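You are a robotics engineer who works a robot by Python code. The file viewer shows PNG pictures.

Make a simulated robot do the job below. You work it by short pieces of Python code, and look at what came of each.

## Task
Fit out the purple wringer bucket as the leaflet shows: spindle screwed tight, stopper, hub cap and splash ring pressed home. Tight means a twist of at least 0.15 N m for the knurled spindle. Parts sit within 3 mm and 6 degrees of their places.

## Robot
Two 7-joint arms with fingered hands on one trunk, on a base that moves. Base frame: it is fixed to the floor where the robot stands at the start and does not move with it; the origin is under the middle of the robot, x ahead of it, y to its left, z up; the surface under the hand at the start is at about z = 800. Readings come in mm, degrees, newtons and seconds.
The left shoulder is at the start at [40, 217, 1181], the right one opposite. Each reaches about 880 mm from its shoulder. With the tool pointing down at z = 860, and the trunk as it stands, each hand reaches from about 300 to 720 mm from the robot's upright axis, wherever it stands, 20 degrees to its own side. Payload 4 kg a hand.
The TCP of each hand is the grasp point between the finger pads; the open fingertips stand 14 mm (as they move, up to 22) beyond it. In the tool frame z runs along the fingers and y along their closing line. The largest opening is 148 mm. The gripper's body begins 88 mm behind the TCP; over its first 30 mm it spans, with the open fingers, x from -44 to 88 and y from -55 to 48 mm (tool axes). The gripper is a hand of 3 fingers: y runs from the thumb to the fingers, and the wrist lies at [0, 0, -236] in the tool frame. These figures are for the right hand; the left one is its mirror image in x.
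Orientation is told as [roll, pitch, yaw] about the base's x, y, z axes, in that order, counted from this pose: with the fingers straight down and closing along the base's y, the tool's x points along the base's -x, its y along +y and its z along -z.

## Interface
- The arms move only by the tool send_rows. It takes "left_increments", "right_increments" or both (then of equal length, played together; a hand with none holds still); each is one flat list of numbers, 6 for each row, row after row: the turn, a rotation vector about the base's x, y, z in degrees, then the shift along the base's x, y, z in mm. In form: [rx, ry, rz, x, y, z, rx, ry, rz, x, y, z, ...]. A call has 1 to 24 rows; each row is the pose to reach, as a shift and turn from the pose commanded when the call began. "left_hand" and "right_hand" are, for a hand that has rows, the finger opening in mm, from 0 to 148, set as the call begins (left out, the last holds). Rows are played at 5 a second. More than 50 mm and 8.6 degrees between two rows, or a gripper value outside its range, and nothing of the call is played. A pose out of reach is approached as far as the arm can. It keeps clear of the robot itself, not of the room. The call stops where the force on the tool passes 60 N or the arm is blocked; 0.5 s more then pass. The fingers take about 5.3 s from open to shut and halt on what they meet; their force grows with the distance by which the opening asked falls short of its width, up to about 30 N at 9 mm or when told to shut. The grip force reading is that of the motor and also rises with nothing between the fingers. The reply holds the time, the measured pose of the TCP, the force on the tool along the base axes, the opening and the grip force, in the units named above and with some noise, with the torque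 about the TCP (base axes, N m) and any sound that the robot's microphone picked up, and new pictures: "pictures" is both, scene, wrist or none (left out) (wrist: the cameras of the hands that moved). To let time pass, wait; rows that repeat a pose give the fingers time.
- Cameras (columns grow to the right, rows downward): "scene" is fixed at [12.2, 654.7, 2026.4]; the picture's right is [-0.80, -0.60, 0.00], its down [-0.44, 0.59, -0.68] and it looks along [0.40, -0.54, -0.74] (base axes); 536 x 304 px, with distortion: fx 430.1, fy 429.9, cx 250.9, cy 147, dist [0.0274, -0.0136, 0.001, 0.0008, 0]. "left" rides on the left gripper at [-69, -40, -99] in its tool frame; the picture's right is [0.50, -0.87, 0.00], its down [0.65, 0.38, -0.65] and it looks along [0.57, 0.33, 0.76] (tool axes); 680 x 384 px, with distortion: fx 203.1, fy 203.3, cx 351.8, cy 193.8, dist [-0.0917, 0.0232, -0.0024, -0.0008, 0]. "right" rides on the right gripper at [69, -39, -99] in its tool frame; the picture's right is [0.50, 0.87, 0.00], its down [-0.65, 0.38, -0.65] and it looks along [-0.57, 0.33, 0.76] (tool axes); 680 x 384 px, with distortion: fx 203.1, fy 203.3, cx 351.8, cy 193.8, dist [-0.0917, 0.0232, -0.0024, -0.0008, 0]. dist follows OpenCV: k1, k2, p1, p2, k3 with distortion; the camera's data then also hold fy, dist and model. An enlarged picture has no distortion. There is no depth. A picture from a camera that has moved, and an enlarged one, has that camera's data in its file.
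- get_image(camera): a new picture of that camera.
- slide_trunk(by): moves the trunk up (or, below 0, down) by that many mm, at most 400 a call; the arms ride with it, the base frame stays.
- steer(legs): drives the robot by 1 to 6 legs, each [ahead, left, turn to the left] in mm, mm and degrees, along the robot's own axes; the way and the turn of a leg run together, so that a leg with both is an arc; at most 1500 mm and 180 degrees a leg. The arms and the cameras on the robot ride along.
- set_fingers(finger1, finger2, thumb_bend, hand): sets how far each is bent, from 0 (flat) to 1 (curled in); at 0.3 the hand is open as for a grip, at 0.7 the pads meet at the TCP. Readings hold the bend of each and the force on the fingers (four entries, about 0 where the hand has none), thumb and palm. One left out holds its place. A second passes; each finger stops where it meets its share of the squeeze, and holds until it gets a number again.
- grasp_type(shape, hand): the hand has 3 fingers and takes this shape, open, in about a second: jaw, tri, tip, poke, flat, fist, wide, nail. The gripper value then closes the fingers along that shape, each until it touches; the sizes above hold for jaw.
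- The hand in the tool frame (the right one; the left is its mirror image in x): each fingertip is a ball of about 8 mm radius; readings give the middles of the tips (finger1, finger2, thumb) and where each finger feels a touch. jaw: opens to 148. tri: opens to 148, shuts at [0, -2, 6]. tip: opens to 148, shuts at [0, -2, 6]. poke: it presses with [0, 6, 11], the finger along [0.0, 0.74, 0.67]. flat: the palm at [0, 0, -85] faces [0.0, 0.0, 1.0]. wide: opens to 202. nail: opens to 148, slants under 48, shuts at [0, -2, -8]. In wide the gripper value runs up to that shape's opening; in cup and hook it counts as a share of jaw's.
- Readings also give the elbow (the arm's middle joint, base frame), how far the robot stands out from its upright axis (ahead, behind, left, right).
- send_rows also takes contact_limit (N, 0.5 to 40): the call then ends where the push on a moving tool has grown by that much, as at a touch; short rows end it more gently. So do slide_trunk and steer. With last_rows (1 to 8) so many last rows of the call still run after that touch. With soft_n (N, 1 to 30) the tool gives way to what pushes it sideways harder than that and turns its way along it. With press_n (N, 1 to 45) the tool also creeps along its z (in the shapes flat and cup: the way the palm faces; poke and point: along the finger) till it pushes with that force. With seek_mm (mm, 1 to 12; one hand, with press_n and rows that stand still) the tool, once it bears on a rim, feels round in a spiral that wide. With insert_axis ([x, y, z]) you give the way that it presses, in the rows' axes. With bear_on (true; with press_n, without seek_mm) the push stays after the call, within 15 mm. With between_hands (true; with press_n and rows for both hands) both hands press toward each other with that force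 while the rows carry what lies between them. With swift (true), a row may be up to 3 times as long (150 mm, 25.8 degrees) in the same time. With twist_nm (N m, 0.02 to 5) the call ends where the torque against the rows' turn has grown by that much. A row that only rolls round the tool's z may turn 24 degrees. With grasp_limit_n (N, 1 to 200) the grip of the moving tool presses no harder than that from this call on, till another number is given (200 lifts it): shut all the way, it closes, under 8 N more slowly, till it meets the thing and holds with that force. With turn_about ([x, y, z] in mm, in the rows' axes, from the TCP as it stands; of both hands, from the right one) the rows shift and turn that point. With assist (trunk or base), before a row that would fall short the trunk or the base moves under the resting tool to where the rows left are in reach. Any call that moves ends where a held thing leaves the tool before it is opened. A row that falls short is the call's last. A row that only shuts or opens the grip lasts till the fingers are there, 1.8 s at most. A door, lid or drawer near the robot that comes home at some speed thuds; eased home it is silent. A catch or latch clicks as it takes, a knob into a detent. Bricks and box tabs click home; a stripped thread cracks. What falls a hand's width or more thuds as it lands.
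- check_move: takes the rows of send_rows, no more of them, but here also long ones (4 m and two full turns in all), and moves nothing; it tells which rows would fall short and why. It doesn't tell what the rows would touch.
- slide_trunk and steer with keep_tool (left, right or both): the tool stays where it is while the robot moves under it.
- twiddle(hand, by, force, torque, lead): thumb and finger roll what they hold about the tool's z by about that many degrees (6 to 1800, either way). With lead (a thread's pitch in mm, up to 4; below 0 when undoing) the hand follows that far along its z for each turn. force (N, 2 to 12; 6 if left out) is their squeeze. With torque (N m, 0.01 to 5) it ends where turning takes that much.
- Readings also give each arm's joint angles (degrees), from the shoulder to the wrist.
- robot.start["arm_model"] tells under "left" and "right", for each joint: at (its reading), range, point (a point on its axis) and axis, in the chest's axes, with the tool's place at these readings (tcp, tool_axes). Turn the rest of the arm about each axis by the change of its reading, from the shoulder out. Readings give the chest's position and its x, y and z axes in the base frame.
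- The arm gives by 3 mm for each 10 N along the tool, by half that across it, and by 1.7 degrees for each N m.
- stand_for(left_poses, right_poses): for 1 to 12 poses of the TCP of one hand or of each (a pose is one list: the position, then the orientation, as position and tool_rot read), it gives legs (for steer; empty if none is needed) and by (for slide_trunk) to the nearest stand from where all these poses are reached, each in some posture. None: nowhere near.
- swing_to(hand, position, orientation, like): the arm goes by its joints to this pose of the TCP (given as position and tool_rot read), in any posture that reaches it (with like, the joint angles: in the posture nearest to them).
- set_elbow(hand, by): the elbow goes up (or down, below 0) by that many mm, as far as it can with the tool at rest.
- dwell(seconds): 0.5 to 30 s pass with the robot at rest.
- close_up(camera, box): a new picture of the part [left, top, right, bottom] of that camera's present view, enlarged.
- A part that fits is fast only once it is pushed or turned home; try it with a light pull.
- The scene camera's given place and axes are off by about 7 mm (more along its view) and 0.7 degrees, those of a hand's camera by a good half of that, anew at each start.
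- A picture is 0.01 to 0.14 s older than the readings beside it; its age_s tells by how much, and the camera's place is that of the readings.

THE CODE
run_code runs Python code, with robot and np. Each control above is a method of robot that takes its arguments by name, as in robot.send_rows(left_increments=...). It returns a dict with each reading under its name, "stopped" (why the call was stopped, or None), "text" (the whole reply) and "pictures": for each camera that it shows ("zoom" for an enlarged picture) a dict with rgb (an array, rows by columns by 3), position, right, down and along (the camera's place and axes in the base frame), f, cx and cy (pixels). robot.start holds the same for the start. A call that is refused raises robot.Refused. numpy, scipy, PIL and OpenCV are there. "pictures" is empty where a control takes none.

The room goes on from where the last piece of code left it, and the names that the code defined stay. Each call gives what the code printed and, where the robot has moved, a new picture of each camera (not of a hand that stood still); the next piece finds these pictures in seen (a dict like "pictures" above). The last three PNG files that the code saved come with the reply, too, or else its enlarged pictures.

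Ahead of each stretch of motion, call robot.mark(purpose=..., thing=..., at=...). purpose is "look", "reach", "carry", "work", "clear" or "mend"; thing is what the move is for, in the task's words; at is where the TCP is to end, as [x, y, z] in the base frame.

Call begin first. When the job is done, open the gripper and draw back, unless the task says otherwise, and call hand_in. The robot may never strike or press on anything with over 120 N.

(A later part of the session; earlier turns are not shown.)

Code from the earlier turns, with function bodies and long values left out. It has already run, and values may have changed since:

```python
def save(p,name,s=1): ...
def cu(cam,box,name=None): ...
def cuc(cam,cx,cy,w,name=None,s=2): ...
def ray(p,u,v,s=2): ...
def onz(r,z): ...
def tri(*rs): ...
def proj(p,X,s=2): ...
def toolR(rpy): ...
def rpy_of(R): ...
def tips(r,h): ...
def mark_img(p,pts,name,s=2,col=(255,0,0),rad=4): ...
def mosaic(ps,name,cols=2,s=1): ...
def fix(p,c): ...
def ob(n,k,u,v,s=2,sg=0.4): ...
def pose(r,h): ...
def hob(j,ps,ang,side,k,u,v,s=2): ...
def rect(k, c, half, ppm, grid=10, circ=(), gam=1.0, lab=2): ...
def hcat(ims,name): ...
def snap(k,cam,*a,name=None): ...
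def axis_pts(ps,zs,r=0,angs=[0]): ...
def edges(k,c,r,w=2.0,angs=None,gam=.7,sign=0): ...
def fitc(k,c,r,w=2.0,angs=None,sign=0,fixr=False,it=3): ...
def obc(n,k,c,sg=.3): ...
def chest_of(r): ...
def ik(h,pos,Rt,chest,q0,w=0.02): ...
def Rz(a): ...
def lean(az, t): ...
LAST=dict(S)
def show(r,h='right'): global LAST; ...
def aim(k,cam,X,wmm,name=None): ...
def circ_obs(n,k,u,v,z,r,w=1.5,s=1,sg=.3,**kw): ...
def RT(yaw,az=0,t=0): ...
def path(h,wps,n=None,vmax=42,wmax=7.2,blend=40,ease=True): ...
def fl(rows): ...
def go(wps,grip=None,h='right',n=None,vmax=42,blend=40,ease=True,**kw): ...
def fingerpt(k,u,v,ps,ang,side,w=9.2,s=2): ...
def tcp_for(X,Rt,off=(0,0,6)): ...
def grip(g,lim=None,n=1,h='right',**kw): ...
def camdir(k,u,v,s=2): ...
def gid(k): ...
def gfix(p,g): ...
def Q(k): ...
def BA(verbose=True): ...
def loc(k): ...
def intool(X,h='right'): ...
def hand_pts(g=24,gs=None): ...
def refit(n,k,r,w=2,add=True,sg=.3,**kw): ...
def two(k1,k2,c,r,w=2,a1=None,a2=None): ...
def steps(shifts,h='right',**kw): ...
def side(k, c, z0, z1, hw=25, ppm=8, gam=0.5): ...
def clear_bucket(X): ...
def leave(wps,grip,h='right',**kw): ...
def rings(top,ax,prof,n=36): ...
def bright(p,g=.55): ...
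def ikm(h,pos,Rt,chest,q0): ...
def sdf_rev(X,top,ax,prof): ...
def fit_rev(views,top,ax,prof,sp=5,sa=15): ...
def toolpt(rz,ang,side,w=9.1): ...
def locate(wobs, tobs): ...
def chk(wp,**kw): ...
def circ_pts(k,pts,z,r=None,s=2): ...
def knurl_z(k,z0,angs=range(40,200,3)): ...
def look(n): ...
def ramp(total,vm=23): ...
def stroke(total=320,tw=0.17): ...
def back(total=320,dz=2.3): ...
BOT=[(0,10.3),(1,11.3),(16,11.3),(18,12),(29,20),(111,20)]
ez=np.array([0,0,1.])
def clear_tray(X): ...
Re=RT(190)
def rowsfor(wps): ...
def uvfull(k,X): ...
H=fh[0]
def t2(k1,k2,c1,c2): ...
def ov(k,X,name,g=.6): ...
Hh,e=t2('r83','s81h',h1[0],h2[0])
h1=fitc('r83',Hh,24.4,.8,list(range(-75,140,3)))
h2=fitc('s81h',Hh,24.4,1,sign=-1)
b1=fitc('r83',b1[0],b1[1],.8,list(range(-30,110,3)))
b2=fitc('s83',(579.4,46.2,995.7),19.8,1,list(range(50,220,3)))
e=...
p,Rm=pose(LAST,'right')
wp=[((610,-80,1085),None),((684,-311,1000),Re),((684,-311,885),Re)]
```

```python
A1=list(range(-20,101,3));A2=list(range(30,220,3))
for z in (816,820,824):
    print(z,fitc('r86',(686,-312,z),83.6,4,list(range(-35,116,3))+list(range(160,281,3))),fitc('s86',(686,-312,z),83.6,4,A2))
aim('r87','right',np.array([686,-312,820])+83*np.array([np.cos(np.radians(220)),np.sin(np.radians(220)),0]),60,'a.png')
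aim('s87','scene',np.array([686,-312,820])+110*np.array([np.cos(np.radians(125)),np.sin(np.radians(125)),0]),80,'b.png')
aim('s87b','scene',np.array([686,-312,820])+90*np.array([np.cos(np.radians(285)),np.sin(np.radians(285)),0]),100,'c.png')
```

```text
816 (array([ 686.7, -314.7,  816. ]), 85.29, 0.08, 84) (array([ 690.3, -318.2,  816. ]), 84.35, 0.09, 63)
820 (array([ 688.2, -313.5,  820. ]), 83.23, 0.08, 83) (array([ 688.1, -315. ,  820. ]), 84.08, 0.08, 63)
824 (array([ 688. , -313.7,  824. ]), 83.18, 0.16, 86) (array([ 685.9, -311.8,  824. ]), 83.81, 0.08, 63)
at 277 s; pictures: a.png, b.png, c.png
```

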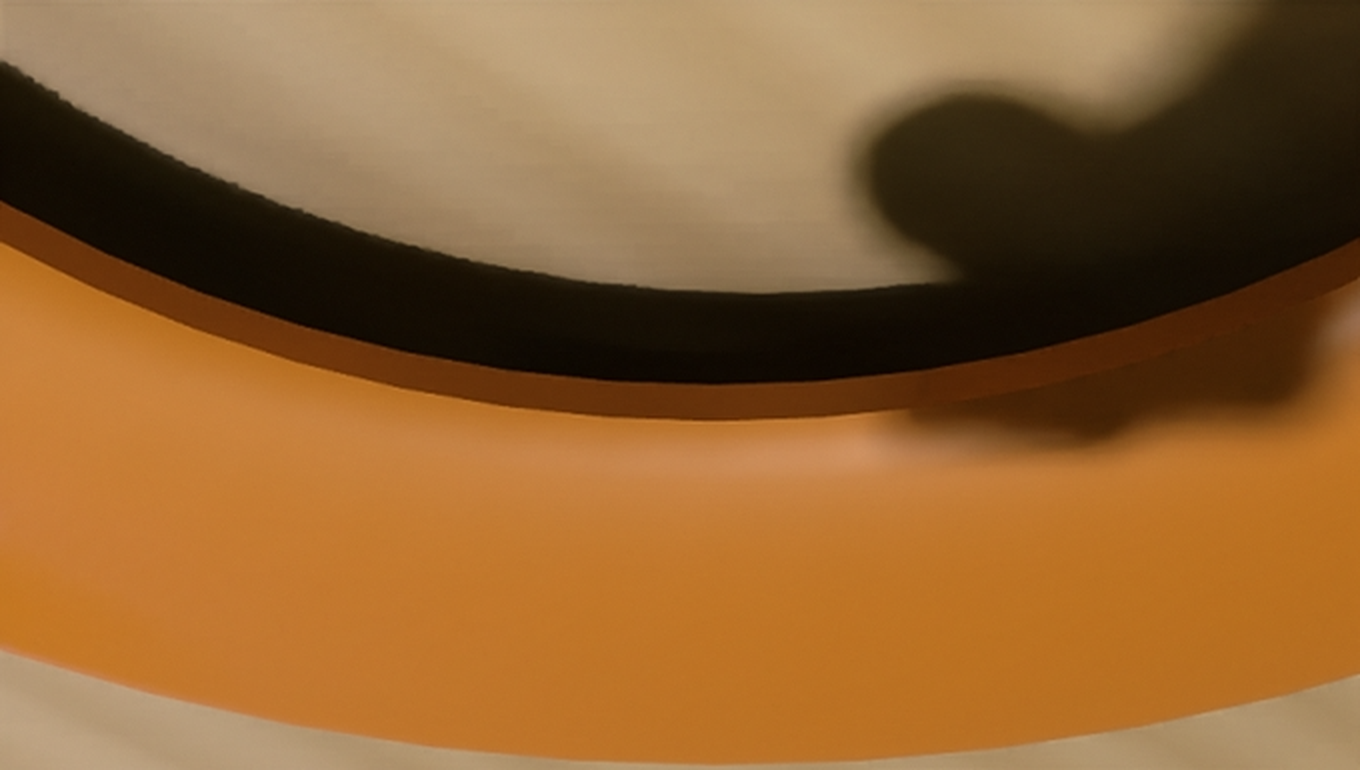

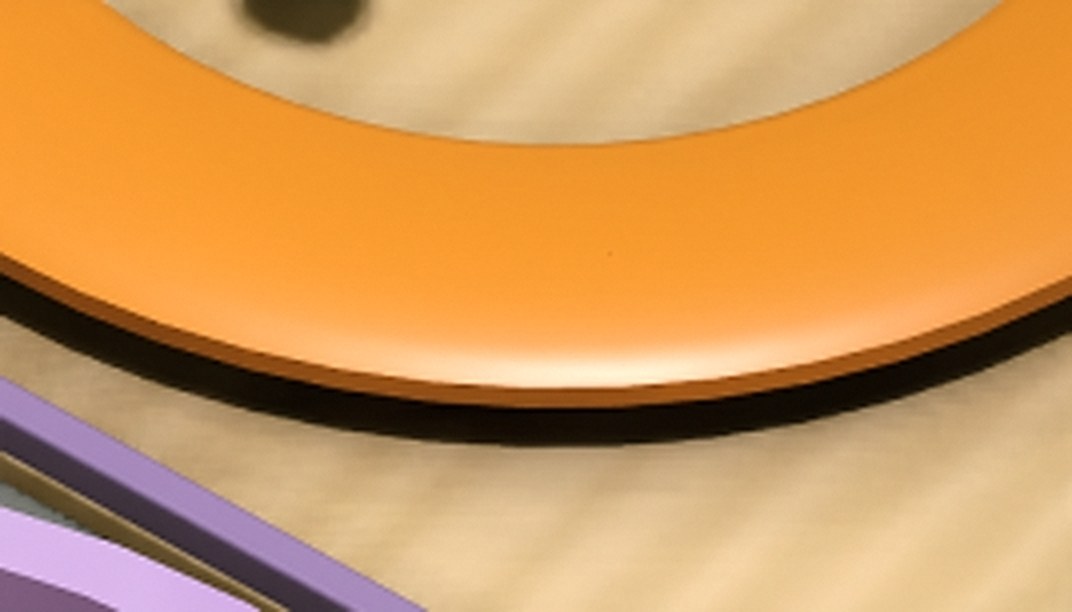

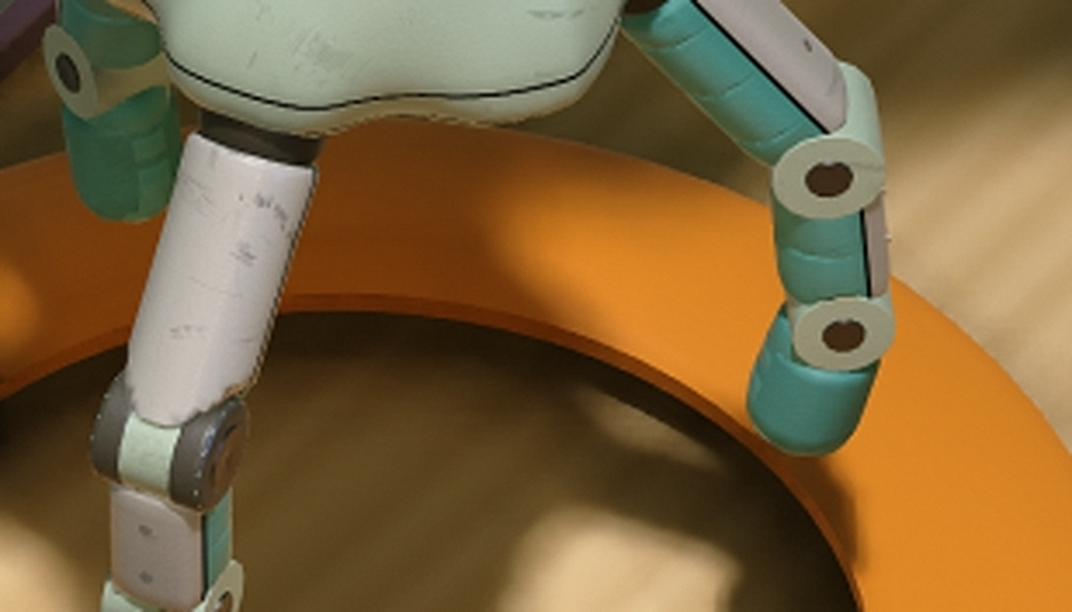

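```python
robot.mark(purpose='reach',thing='splash ring',at=[686.8,-312.8,821])
r=go([((686.8,-312.8,850),Re),((686.8,-312.8,821.3),Re)],vmax=8,blend=10,contact_limit=3)
p,Rm=pose(LAST,'right')
snap('r88f','right')
aim('r88','right',(687,-314,820),230,'a.png')
aim('s88','scene',(687,-314,820),160,'b.png')
for z in (819,821,823):
    f=fitc('r88',(687.5,-314,z),83.3,3,list(range(-10,91,3))+list(range(125,205,3))+list(range(235,315,3)));print(f,intool(f[0]))
```

```text
stopped: None t 279.9
{'position': [686.6, -311.0, 822.8], 'tool_rot': [0.2, 0.1, -170.2], 'contact_force': [-0.5, -0.3, 0.3], 'torque': [-0.02, -0.03, 0.03], 'finger_gap': 117.7, 'gripper_force': 0.0, 'shape': 'jaw', 'bend': [0.38, 0.38, 0.39], 'finger forces': [0.1, 0.1, 0.0, 0.0, 0.1, 0.0], 'fingertips': [[58.2, 33.2, 6.1], [-57.7, 33.2, 6.3], [0.3, -66.1, 5.5]], 'joint angles': [57.9, 85.6, -92.9, 87.8, -109.0, 64.3, -72.2], 'elbow': [500.2, -451.6, 1220.4]}
{"right joints allow a turn about the tool's z of": [240.0, -100.0]}
(array([ 688.3, -313.1,  819. ]), 82.96, 0.07, 85) [1.3 2.3 3.8]
(array([ 686.7, -314.1,  821. ]), 84.71, 0.13, 85) [-0.4  3.1  1.8]
(array([ 688. , -313.1,  823. ]), 82.97, 0.12, 85) [ 1.1  2.3 -0.2]
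at 280 s; pictures: scene, right, a.png, b.png
```

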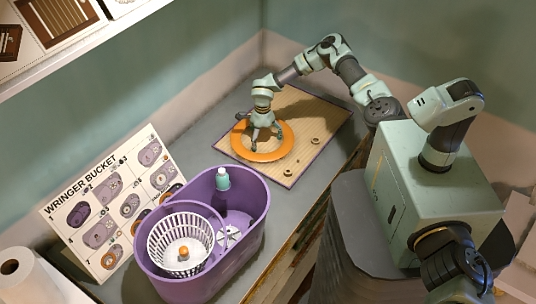

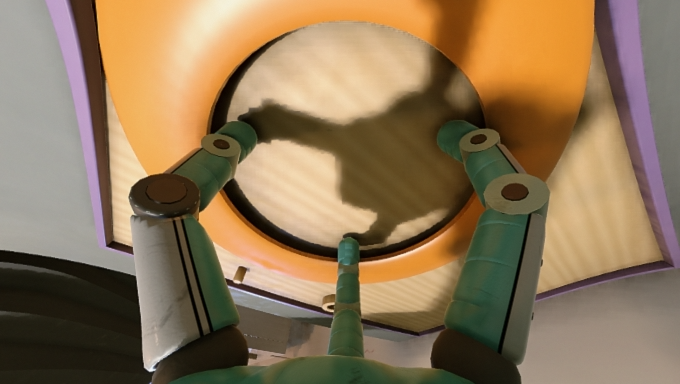

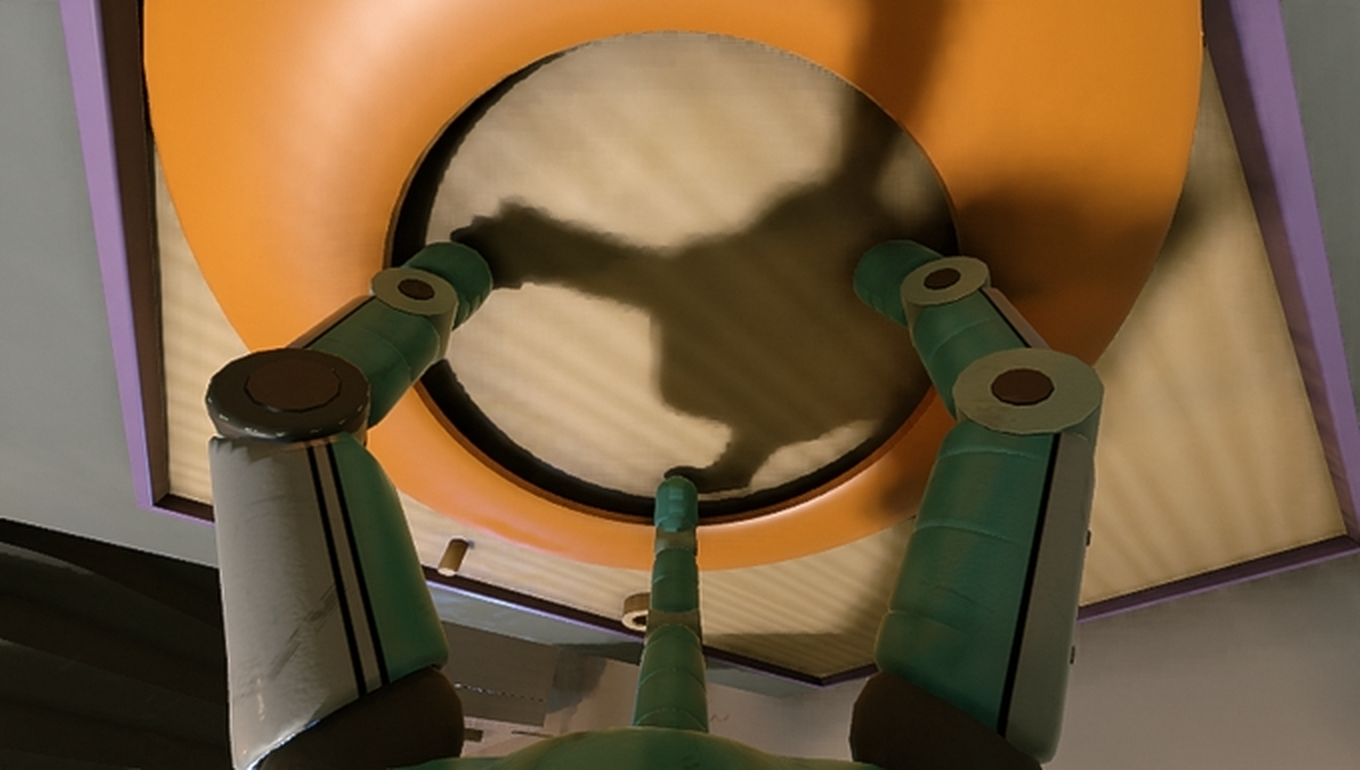

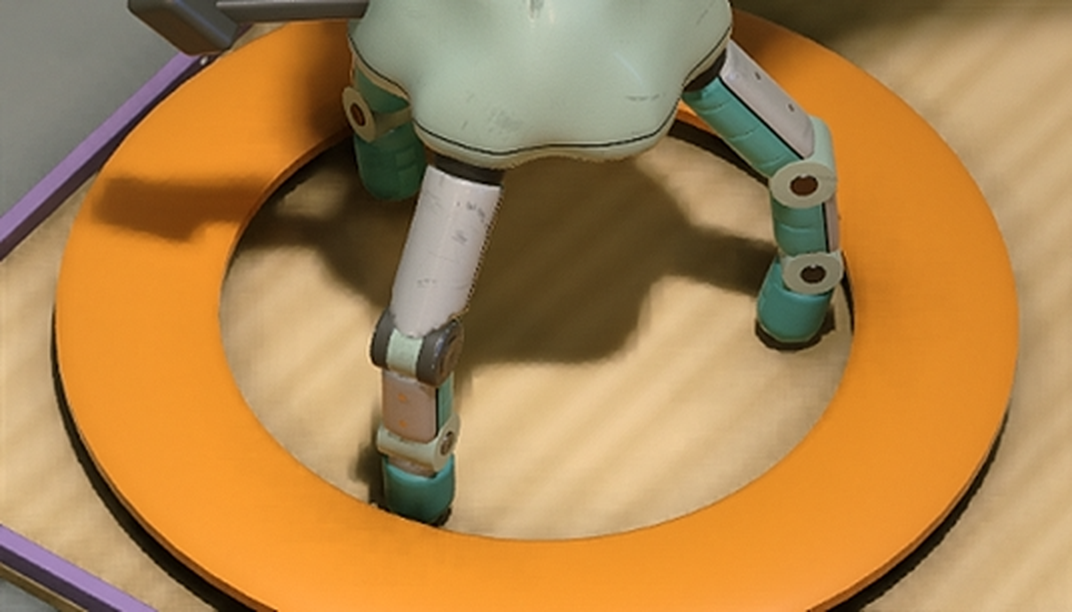

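```python
r=steps([[0.4,-0.4,-1.5]]*3,right_hand=136)
```

```text
stopped: None t 280.8
{'position': [686.3, -313.5, 821.1], 'tool_rot': [0.2, 0.1, -170.2], 'contact_force': [-0.4, -0.1, 0.1], 'mean force': [0.07, -0.17, -0.04], 'torque': [-0.01, -0.05, 0.03], 'finger_gap': 136.2, 'gripper_force': 0.2, 'shape': 'jaw', 'bend': [0.33, 0.33, 0.33], 'finger forces': [0.0, 0.2, 0.0, 0.0, 0.3, 0.1], 'fingertips': [[66.1, 38.4, 6.3], [-66.3, 38.1, 5.9], [0.7, -76.3, 6.3]], 'joint angles': [57.7, 85.5, -93.0, 87.5, -108.8, 63.9, -72.3], 'elbow': [502.6, -452.1, 1217.9]}
{'left_mean force': [0.09, -0.11, 0.09], "right joints allow a turn about the tool's z of": [240.0, -100.0]}
at 281 s; pictures: scene, right
```

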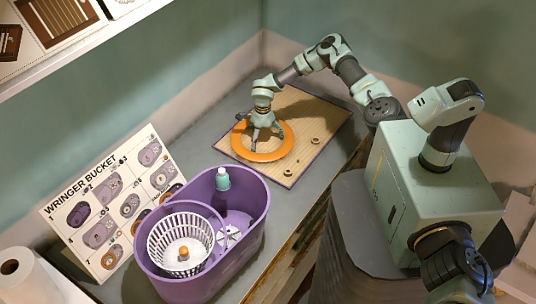

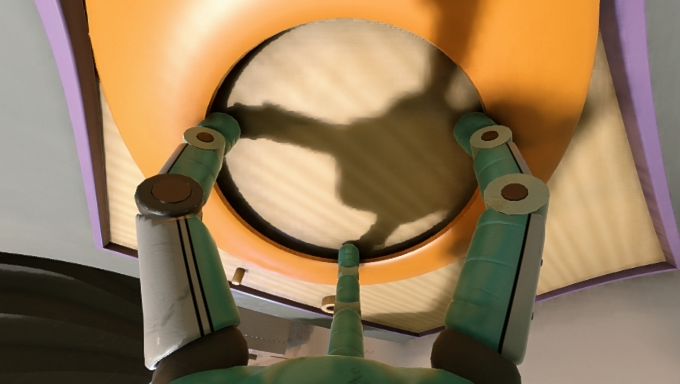

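```python
r=grip(142,None,2)
aim('s89','scene',(687,-314,820),160,'b.png')
aim('r89','right',(687,-314,820),230,'a.png')
```

```text
stopped: None t 282.0
{'position': [686.4, -313.5, 821.3], 'tool_rot': [0.3, 0.1, -170.2], 'contact_force': [-0.3, -1.3, -0.1], 'mean force': [0.1, -0.78, 0.91], 'torque': [-0.04, 0.0, -0.05], 'finger_gap': 140.5, 'gripper_force': 0.2, 'shape': 'jaw', 'bend': [0.32, 0.33, 0.32], 'finger forces': [1.9, 3.0, 0.0, 0.1, 3.5, 0.0], 'fingertips': [[66.7, 39.0, 7.0], [-65.7, 37.5, 6.7], [0.2, -76.6, 6.1]], 'touch': [[74.1, 41.6, 3.3], [-72.9, 40.6, 2.8], [0.5, -83.4, 3.0]], 'joint angles': [57.7, 85.5, -92.9, 87.5, -108.8, 64.0, -72.3], 'elbow': [502.6, -452.1, 1217.9]}
{'left_mean force': [0.13, 0.07, -0.01], "right joints allow a turn about the tool's z of": [240.0, -100.0]}
at 282 s; pictures: scene, right, b.png, a.png
```

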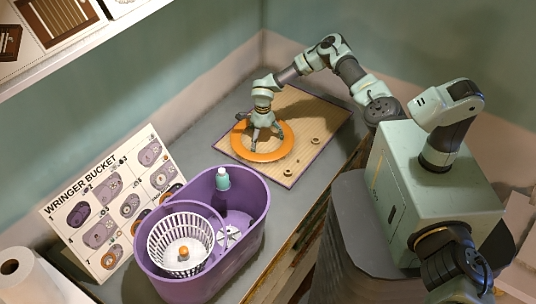

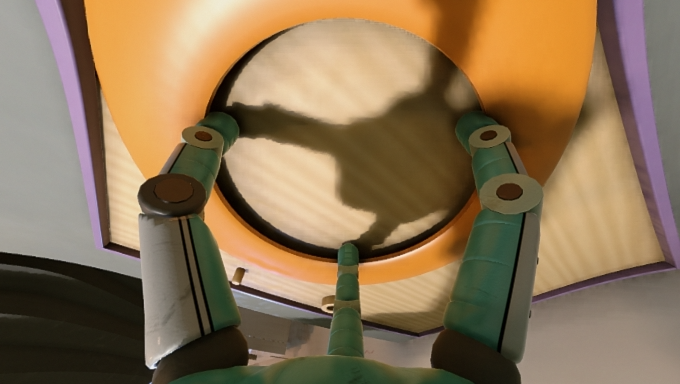

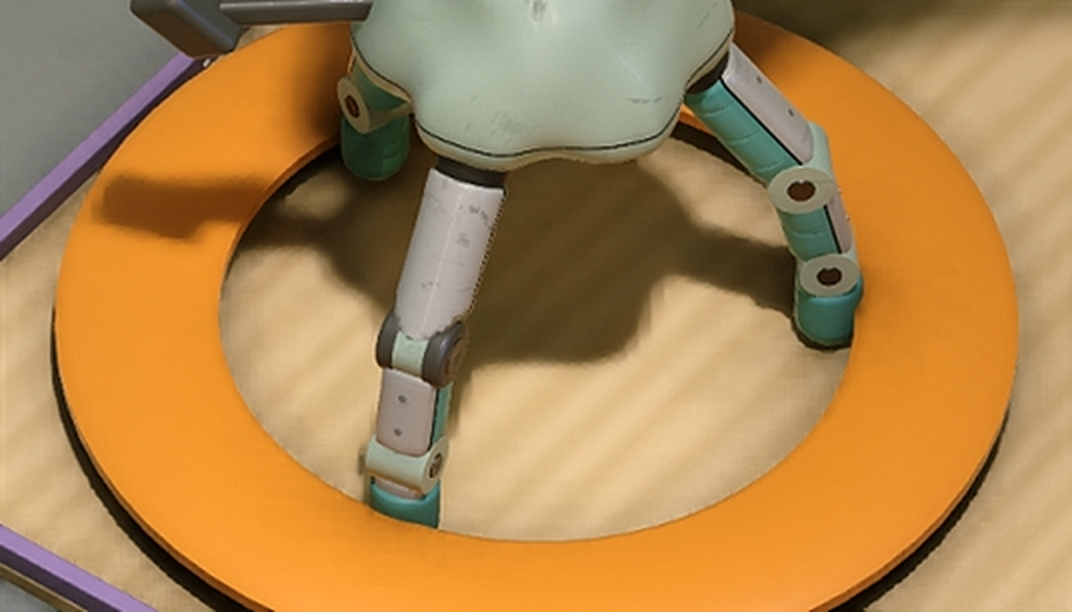

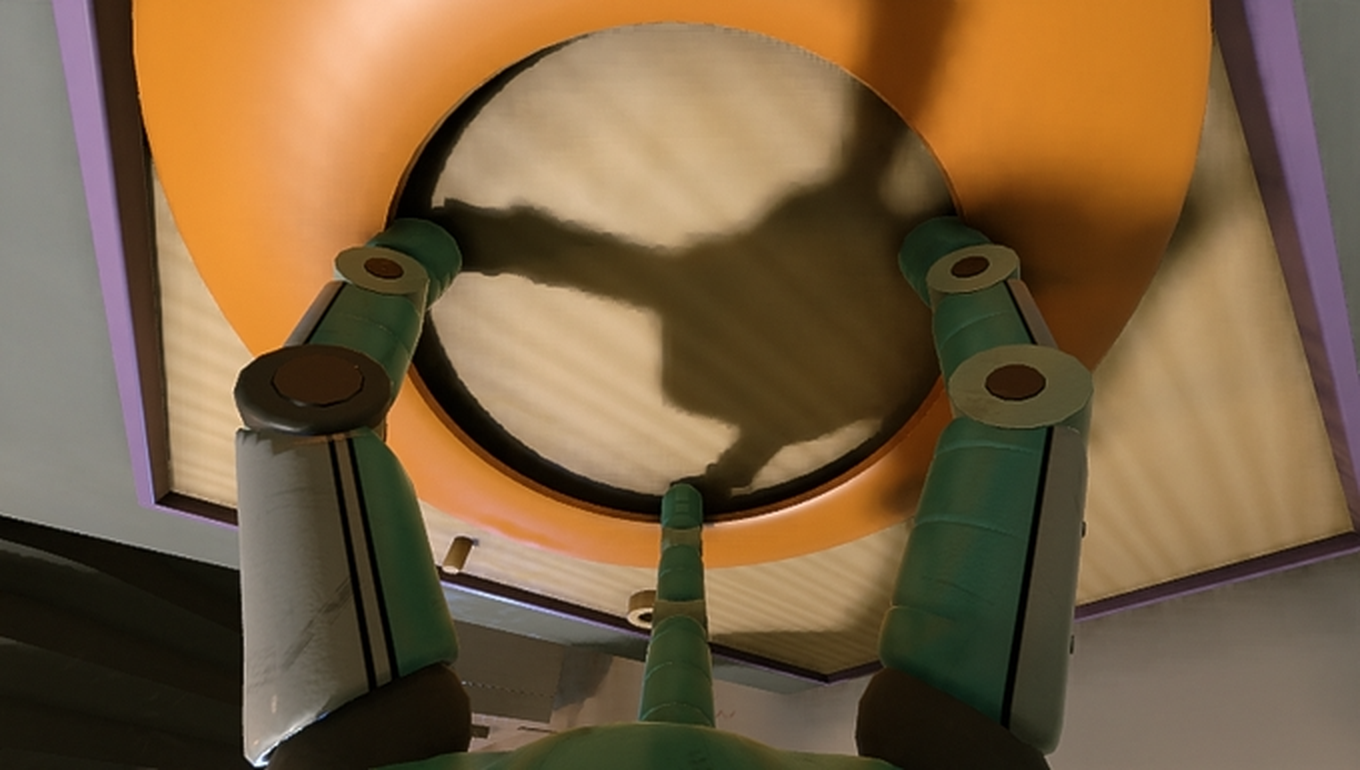

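```python
r=grip(148,None,2)
ff=np.array(r['right_finger forces'])[[0,1,4]]
if ff.min()>2.5:
    robot.mark(purpose='carry',thing='splash ring',at=[537,278,1020])
    r=steps([[0,0,z] for z in (2,6,13,21,28,32)])
    p,Rm=pose(LAST,'right')
    aim('r90','right',p,230,'a.png')
    aim('s90','scene',p,200,'b.png')
    for dz in (-2.3,1.7):
        f=fitc('r90',p+[1,-1,dz],83,2,list(range(-10,91,3))+list(range(125,205,3))+list(range(235,315,3)));print(f,intool(f[0]))
```

```text
stopped: None t 283.5
{'position': [686.9, -312.6, 821.0], 'tool_rot': [0.1, 0.2, -170.2], 'contact_force': [-0.2, 0.9, 0.7], 'mean force': [0.25, -0.17, 1.62], 'torque': [0.03, 0.01, -0.01], 'finger_gap': 145.5, 'gripper_force': 0.1, 'shape': 'jaw', 'bend': [0.32, 0.32, 0.31], 'finger forces': [9.3, 10.9, 0.1, 0.0, 10.4, 0.1], 'fingertips': [[66.7, 38.9, 8.2], [-66.8, 37.8, 7.7], [-0.2, -77.5, 7.2]], 'touch': [[74.4, 42.2, 4.6], [-74.0, 40.5, 5.2], [-0.1, -83.8, 3.6]], 'joint angles': [57.7, 85.6, -92.9, 87.5, -108.7, 64.0, -72.4], 'elbow': [502.6, -452.1, 1217.9]}
{'left_mean force': [0.25, 0.05, 0.2], "right joints allow a turn about the tool's z of": [240.0, -100.0]}
stopped: None t 285.3
{'position': [687.3, -313.0, 852.3], 'tool_rot': [0.1, 0.1, -170.2], 'contact_force': [0.3, -0.7, -2.2], 'torque': [0.06, 0.01, -0.01], 'finger_gap': 140.3, 'gripper_force': 0.0, 'shape': 'jaw', 'bend': [0.31, 0.33, 0.32], 'finger forces': [15.0, 15.2, 0.0, 0.1, 9.7, 0.0], 'fingertips': [[67.7, 39.9, 7.7], [-64.7, 40.5, 4.6], [0.4, -75.2, 8.0]], 'touch': [[75.0, 42.7, 4.1], [-72.1, 42.8, -1.8], [0.6, -83.2, 4.1]], 'joint angles': [60.1, 88.3, -90.5, 90.6, -110.9, 69.9, -74.0], 'elbow': [493.2, -463.7, 1231.2]}
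{"right joints allow a turn about the tool's z of": [240.0, -90.0]}
(array([ 689.2, -315.5,  850. ]), 83.65, 0.15, 43) [1.4 2.8 2.3]
(array([ 689.8, -315.8,  854. ]), 83.07, 0.12, 52) [ 2.   3.2 -1.7]
at 286 s; pictures: scene, right, a.png, b.png
```

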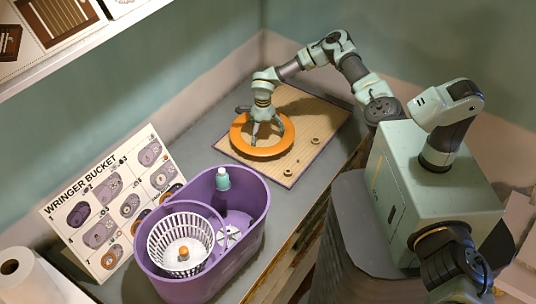

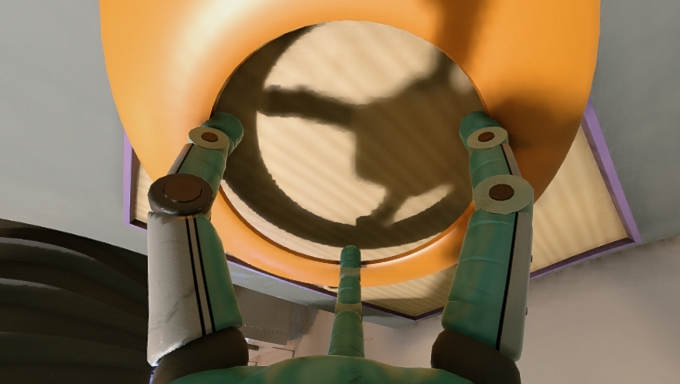

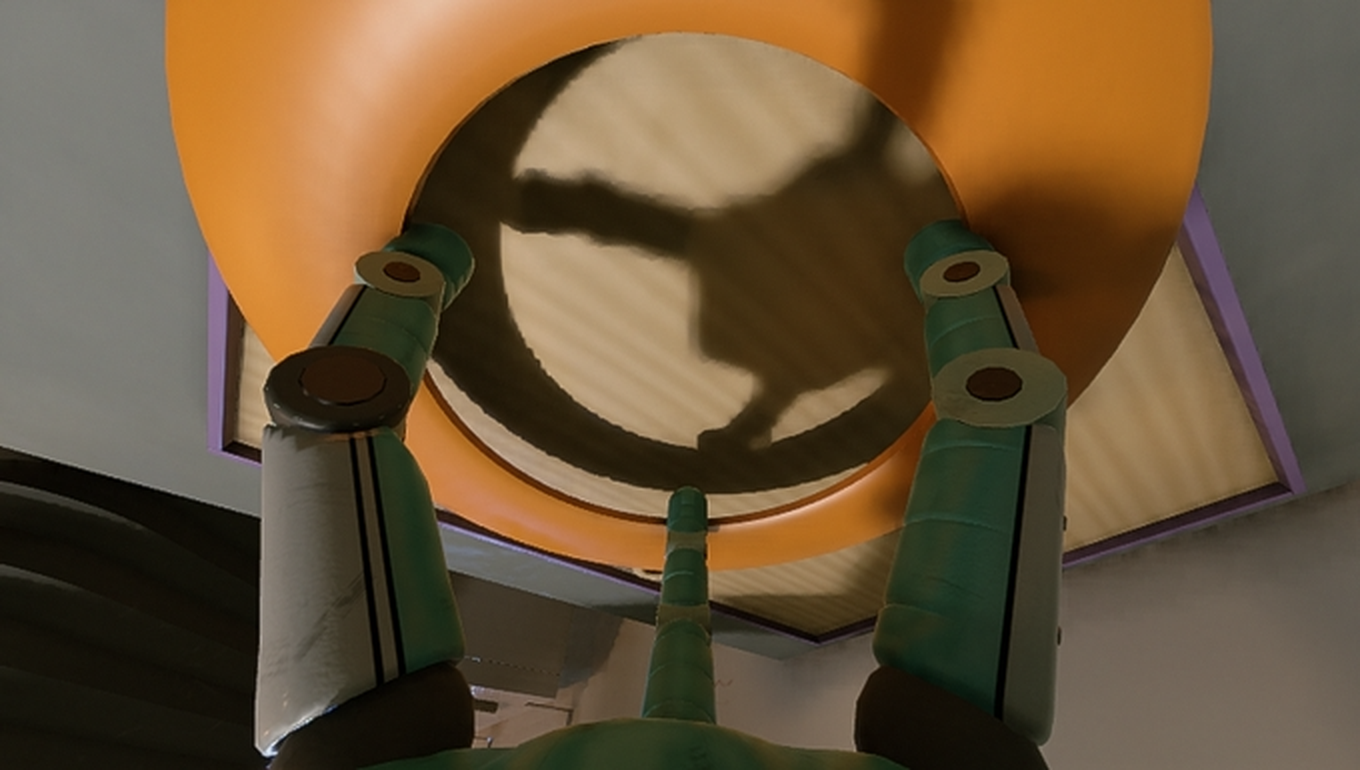

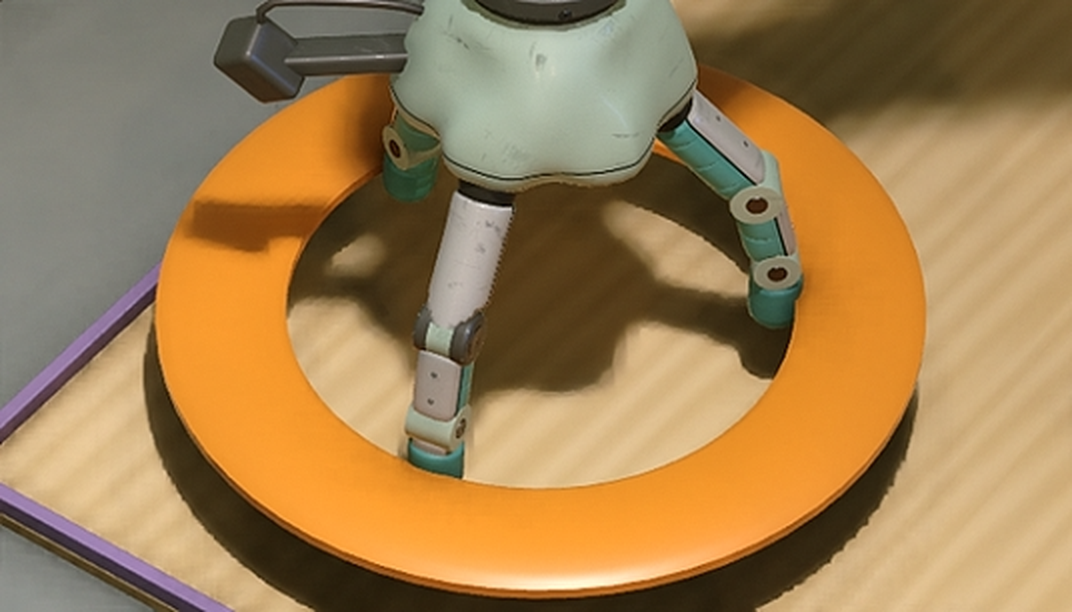

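```python
AR=list(range(-10,91,3))+list(range(125,205,3))+list(range(235,315,3))
for i in range(5):
    g=robot.get_image(camera='right')
    print({k:g.get(k) for k in ('clock','right_finger forces','right_fingertips','right_touch','right_finger_gap','right_contact_force')})
aim('r91','right',p,230,'a.png')
for dz in (-3,1):
    f=fitc('r91',p+[2,-2,dz],83,2,AR);print(f,intool(f[0]))
```

```text
{'clock': None, 'right_finger forces': None, 'right_fingertips': None, 'right_touch': None, 'right_finger_gap': None, 'right_contact_force': None}
{'clock': None, 'right_finger forces': None, 'right_fingertips': None, 'right_touch': None, 'right_finger_gap': None, 'right_contact_force': None}
{'clock': None, 'right_finger forces': None, 'right_fingertips': None, 'right_touch': None, 'right_finger_gap': None, 'right_contact_force': None}
{'clock': None, 'right_finger forces': None, 'right_fingertips': None, 'right_touch': None, 'right_finger_gap': None, 'right_contact_force': None}
{'clock': None, 'right_finger forces': None, 'right_fingertips': None, 'right_touch': None, 'right_finger_gap': None, 'right_contact_force': None}
(array([ 689.3, -315.6,  849.3]), 83.62, 0.16, 47) [1.6 2.9 3. ]
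(array([ 689.4, -315.8,  853.3]), 83.32, 0.13, 50) [ 1.6  3.1 -1. ]
at 286 s; pictures: a.png
```

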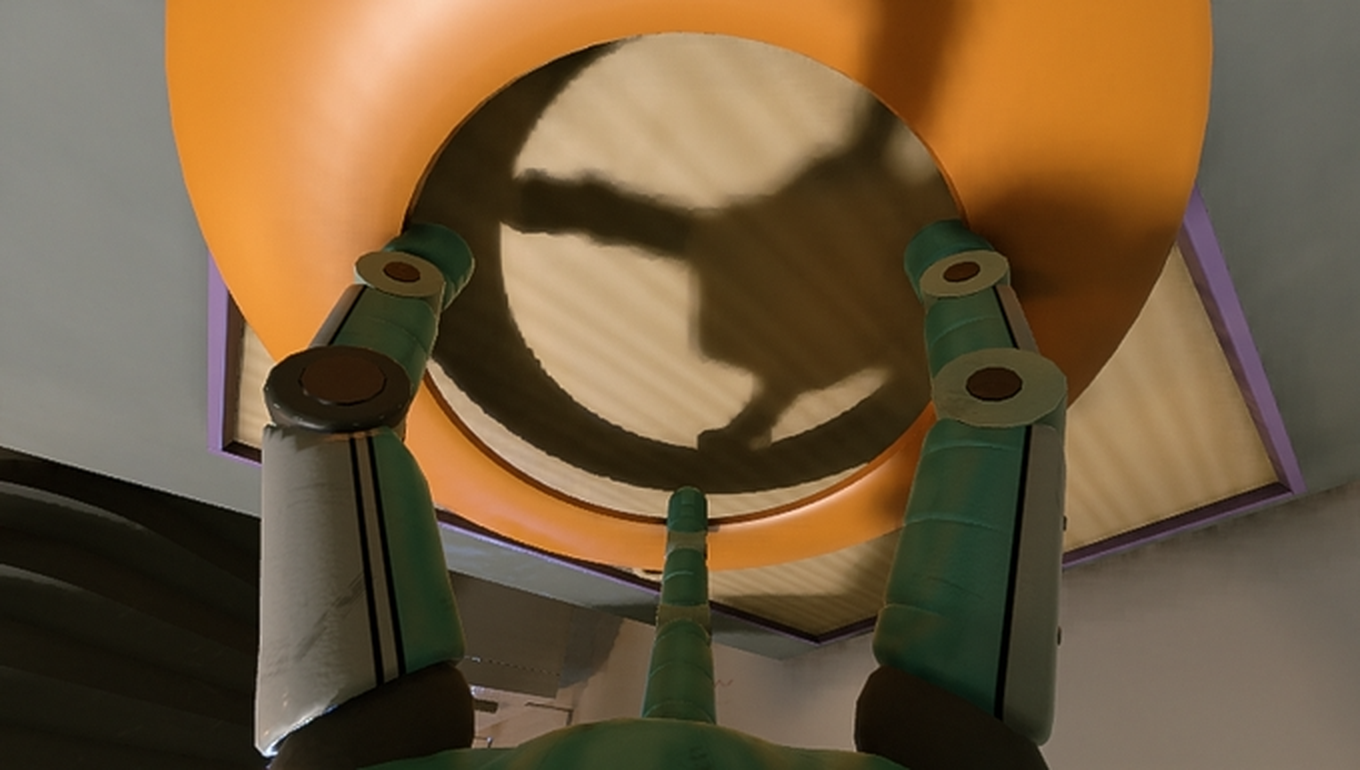

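```python
r=go([((684,-305,900),None),((665,-255,990),Re)],vmax=32,blend=30)
p,Rm=pose(LAST,'right')
aim('r92','right',p,230,'a.png')
aim('s92','scene',p,200,'b.png')
```

```text
stopped: None t 287.7
{'position': [664.9, -255.1, 988.8], 'tool_rot': [0.3, 0.2, -169.8], 'contact_force': [-0.1, -0.3, -1.3], 'torque': [0.02, -0.01, 0.03], 'finger_gap': 144.2, 'gripper_force': 0.1, 'shape': 'jaw', 'bend': [0.32, 0.32, 0.32], 'finger forces': [20.9, 15.0, 0.0, 0.0, 8.2, 0.0], 'fingertips': [[70.2, 37.8, 6.0], [-64.3, 38.8, 8.6], [0.1, -77.4, 7.2]], 'touch': [[75.8, 40.1, 3.9], [-71.9, 41.9, 4.1], [-0.1, -85.0, 4.4]], 'joint angles': [70.1, 91.1, -75.0, 105.8, -123.3, 102.7, -75.3], 'elbow': [484.3, -472.3, 1250.8]}
{"right joints allow a turn about the tool's z of": [240.0, -90.0]}
at 288 s; pictures: scene, right, a.png, b.png
```

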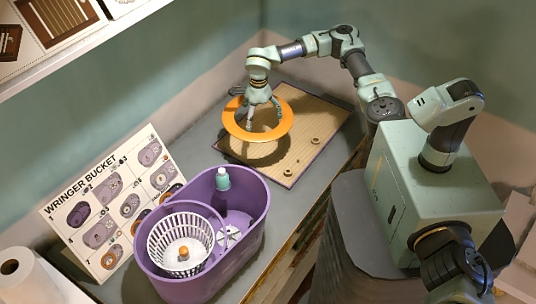

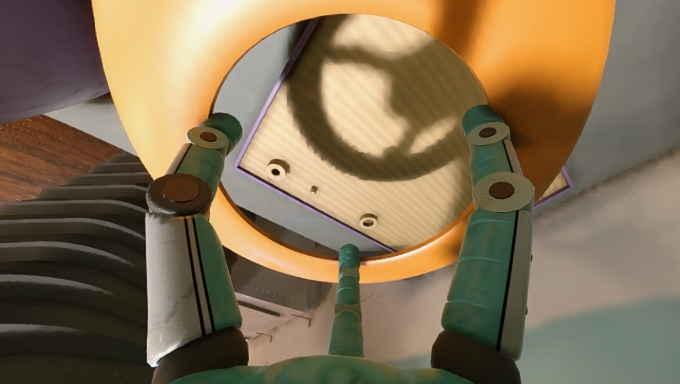

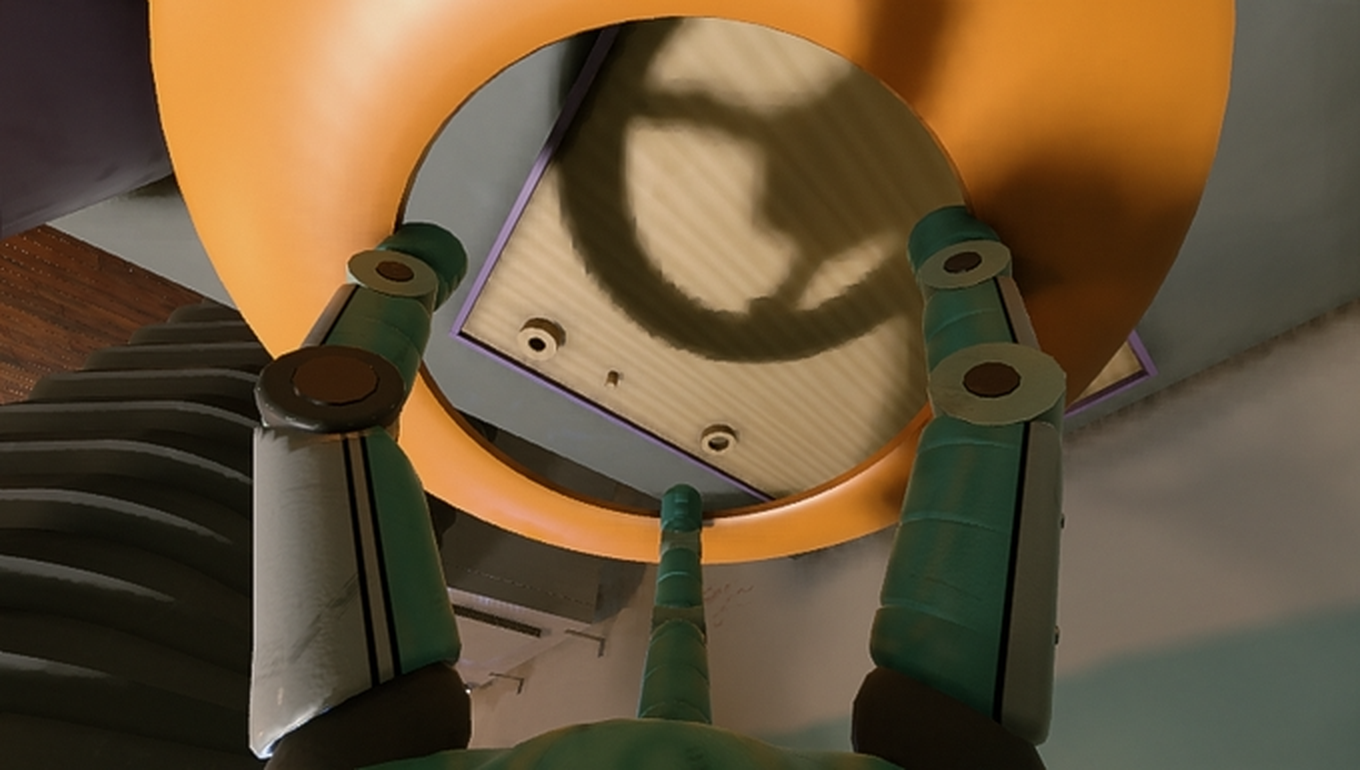

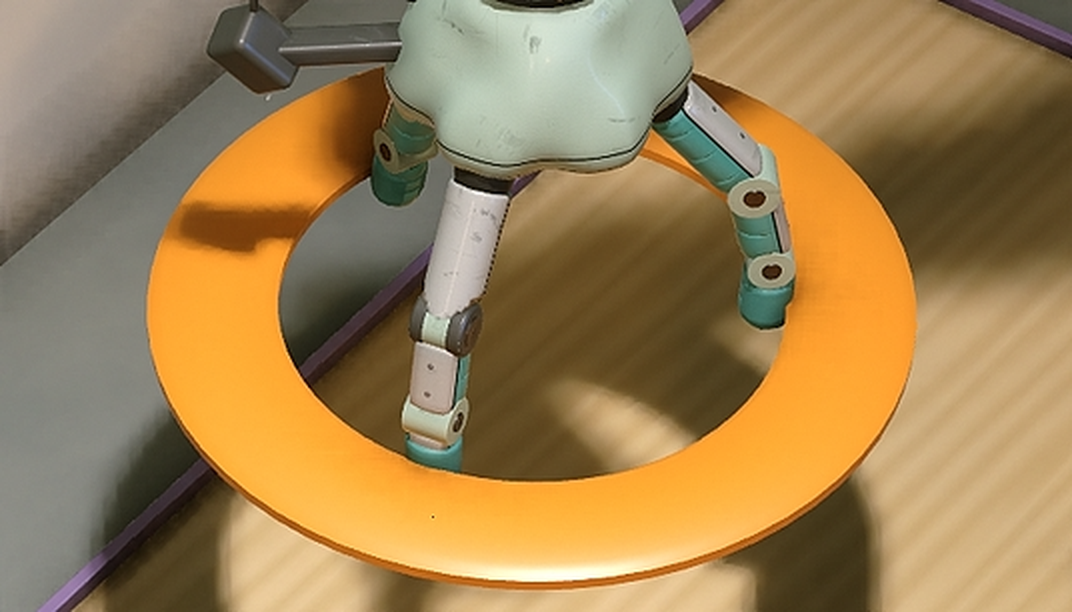

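```python
for z in (1015,1019): print(fitc('s86p',(536.5,277.5,z),117.3,3,list(range(40,230,3))),fitc('s86p',(536.5,277.5,z),125.3,3,list(range(0,170,3))))
rp=rings([0,0,3],[0,0,1],[(0,127),(9,127),(23,117),(9,83),(9,100)],n=72)
wp=[((658,-228,1090),None),((537,279,1090),Re),((537,279,1052),Re)]
ok=chk(wp,blend=45,vmax=42)
rows=path('right',wp,blend=45,vmax=42)
cl=[(clear_bucket(p+r_[3:]+rp)[:2].min(),sdf_rev(p+r_[3:]+rp,np.r_[Hh[:2],1045],ez,BOT).min()) for r_ in rows];print(np.min(cl,0))
if ok and np.min(cl,0)[1]>15:
    r=go(wp,blend=45,vmax=42)
    p,Rm=pose(LAST,'right')
    aim('r93','right',p,230,'a.png')
    aim('s93','scene',p-[0,0,20],230,'b.png')
```

```text
(array([ 537.9,  276.6, 1015. ]), 118.03, 0.09, 57) (array([ 537.9,  276.8, 1015. ]), 126.01, 0.11, 56)
(array([ 535.9,  278.1, 1019. ]), 117.56, 0.06, 57) (array([ 535.9,  278.3, 1019. ]), 125.5, 0.12, 56)
18 0.0 40.3 every row is in reach
[13. 25.]
stopped: None t 292.7
{'position': [536.8, 281.3, 1054.2], 'tool_rot': [-0.2, -0.1, -169.8], 'contact_force': [-0.4, 0.0, -1.2], 'torque': [-0.01, 0.01, -0.01], 'finger_gap': 144.5, 'gripper_force': 0.0, 'shape': 'jaw', 'bend': [0.22, 0.24, 0.32], 'finger forces': [20.8, 16.7, 0.1, 0.1, 13.0, 0.0], 'fingertips': [[76.9, 43.9, 4.4], [-77.5, 41.0, 4.9], [-0.2, -74.1, 7.6]], 'touch': [[74.3, 44.3, -15.3], [-74.8, 40.0, -15.3], [-1.4, -80.3, 5.1]], 'joint angles': [88.7, 10.7, -78.0, 62.2, -139.8, 123.6, -50.2], 'elbow': [518.1, 0.8, 1249.3]}
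{"right joints allow a turn about the tool's z of": [230.0, -130.0]}
at 293 s; pictures: scene, right, a.png, b.png
```

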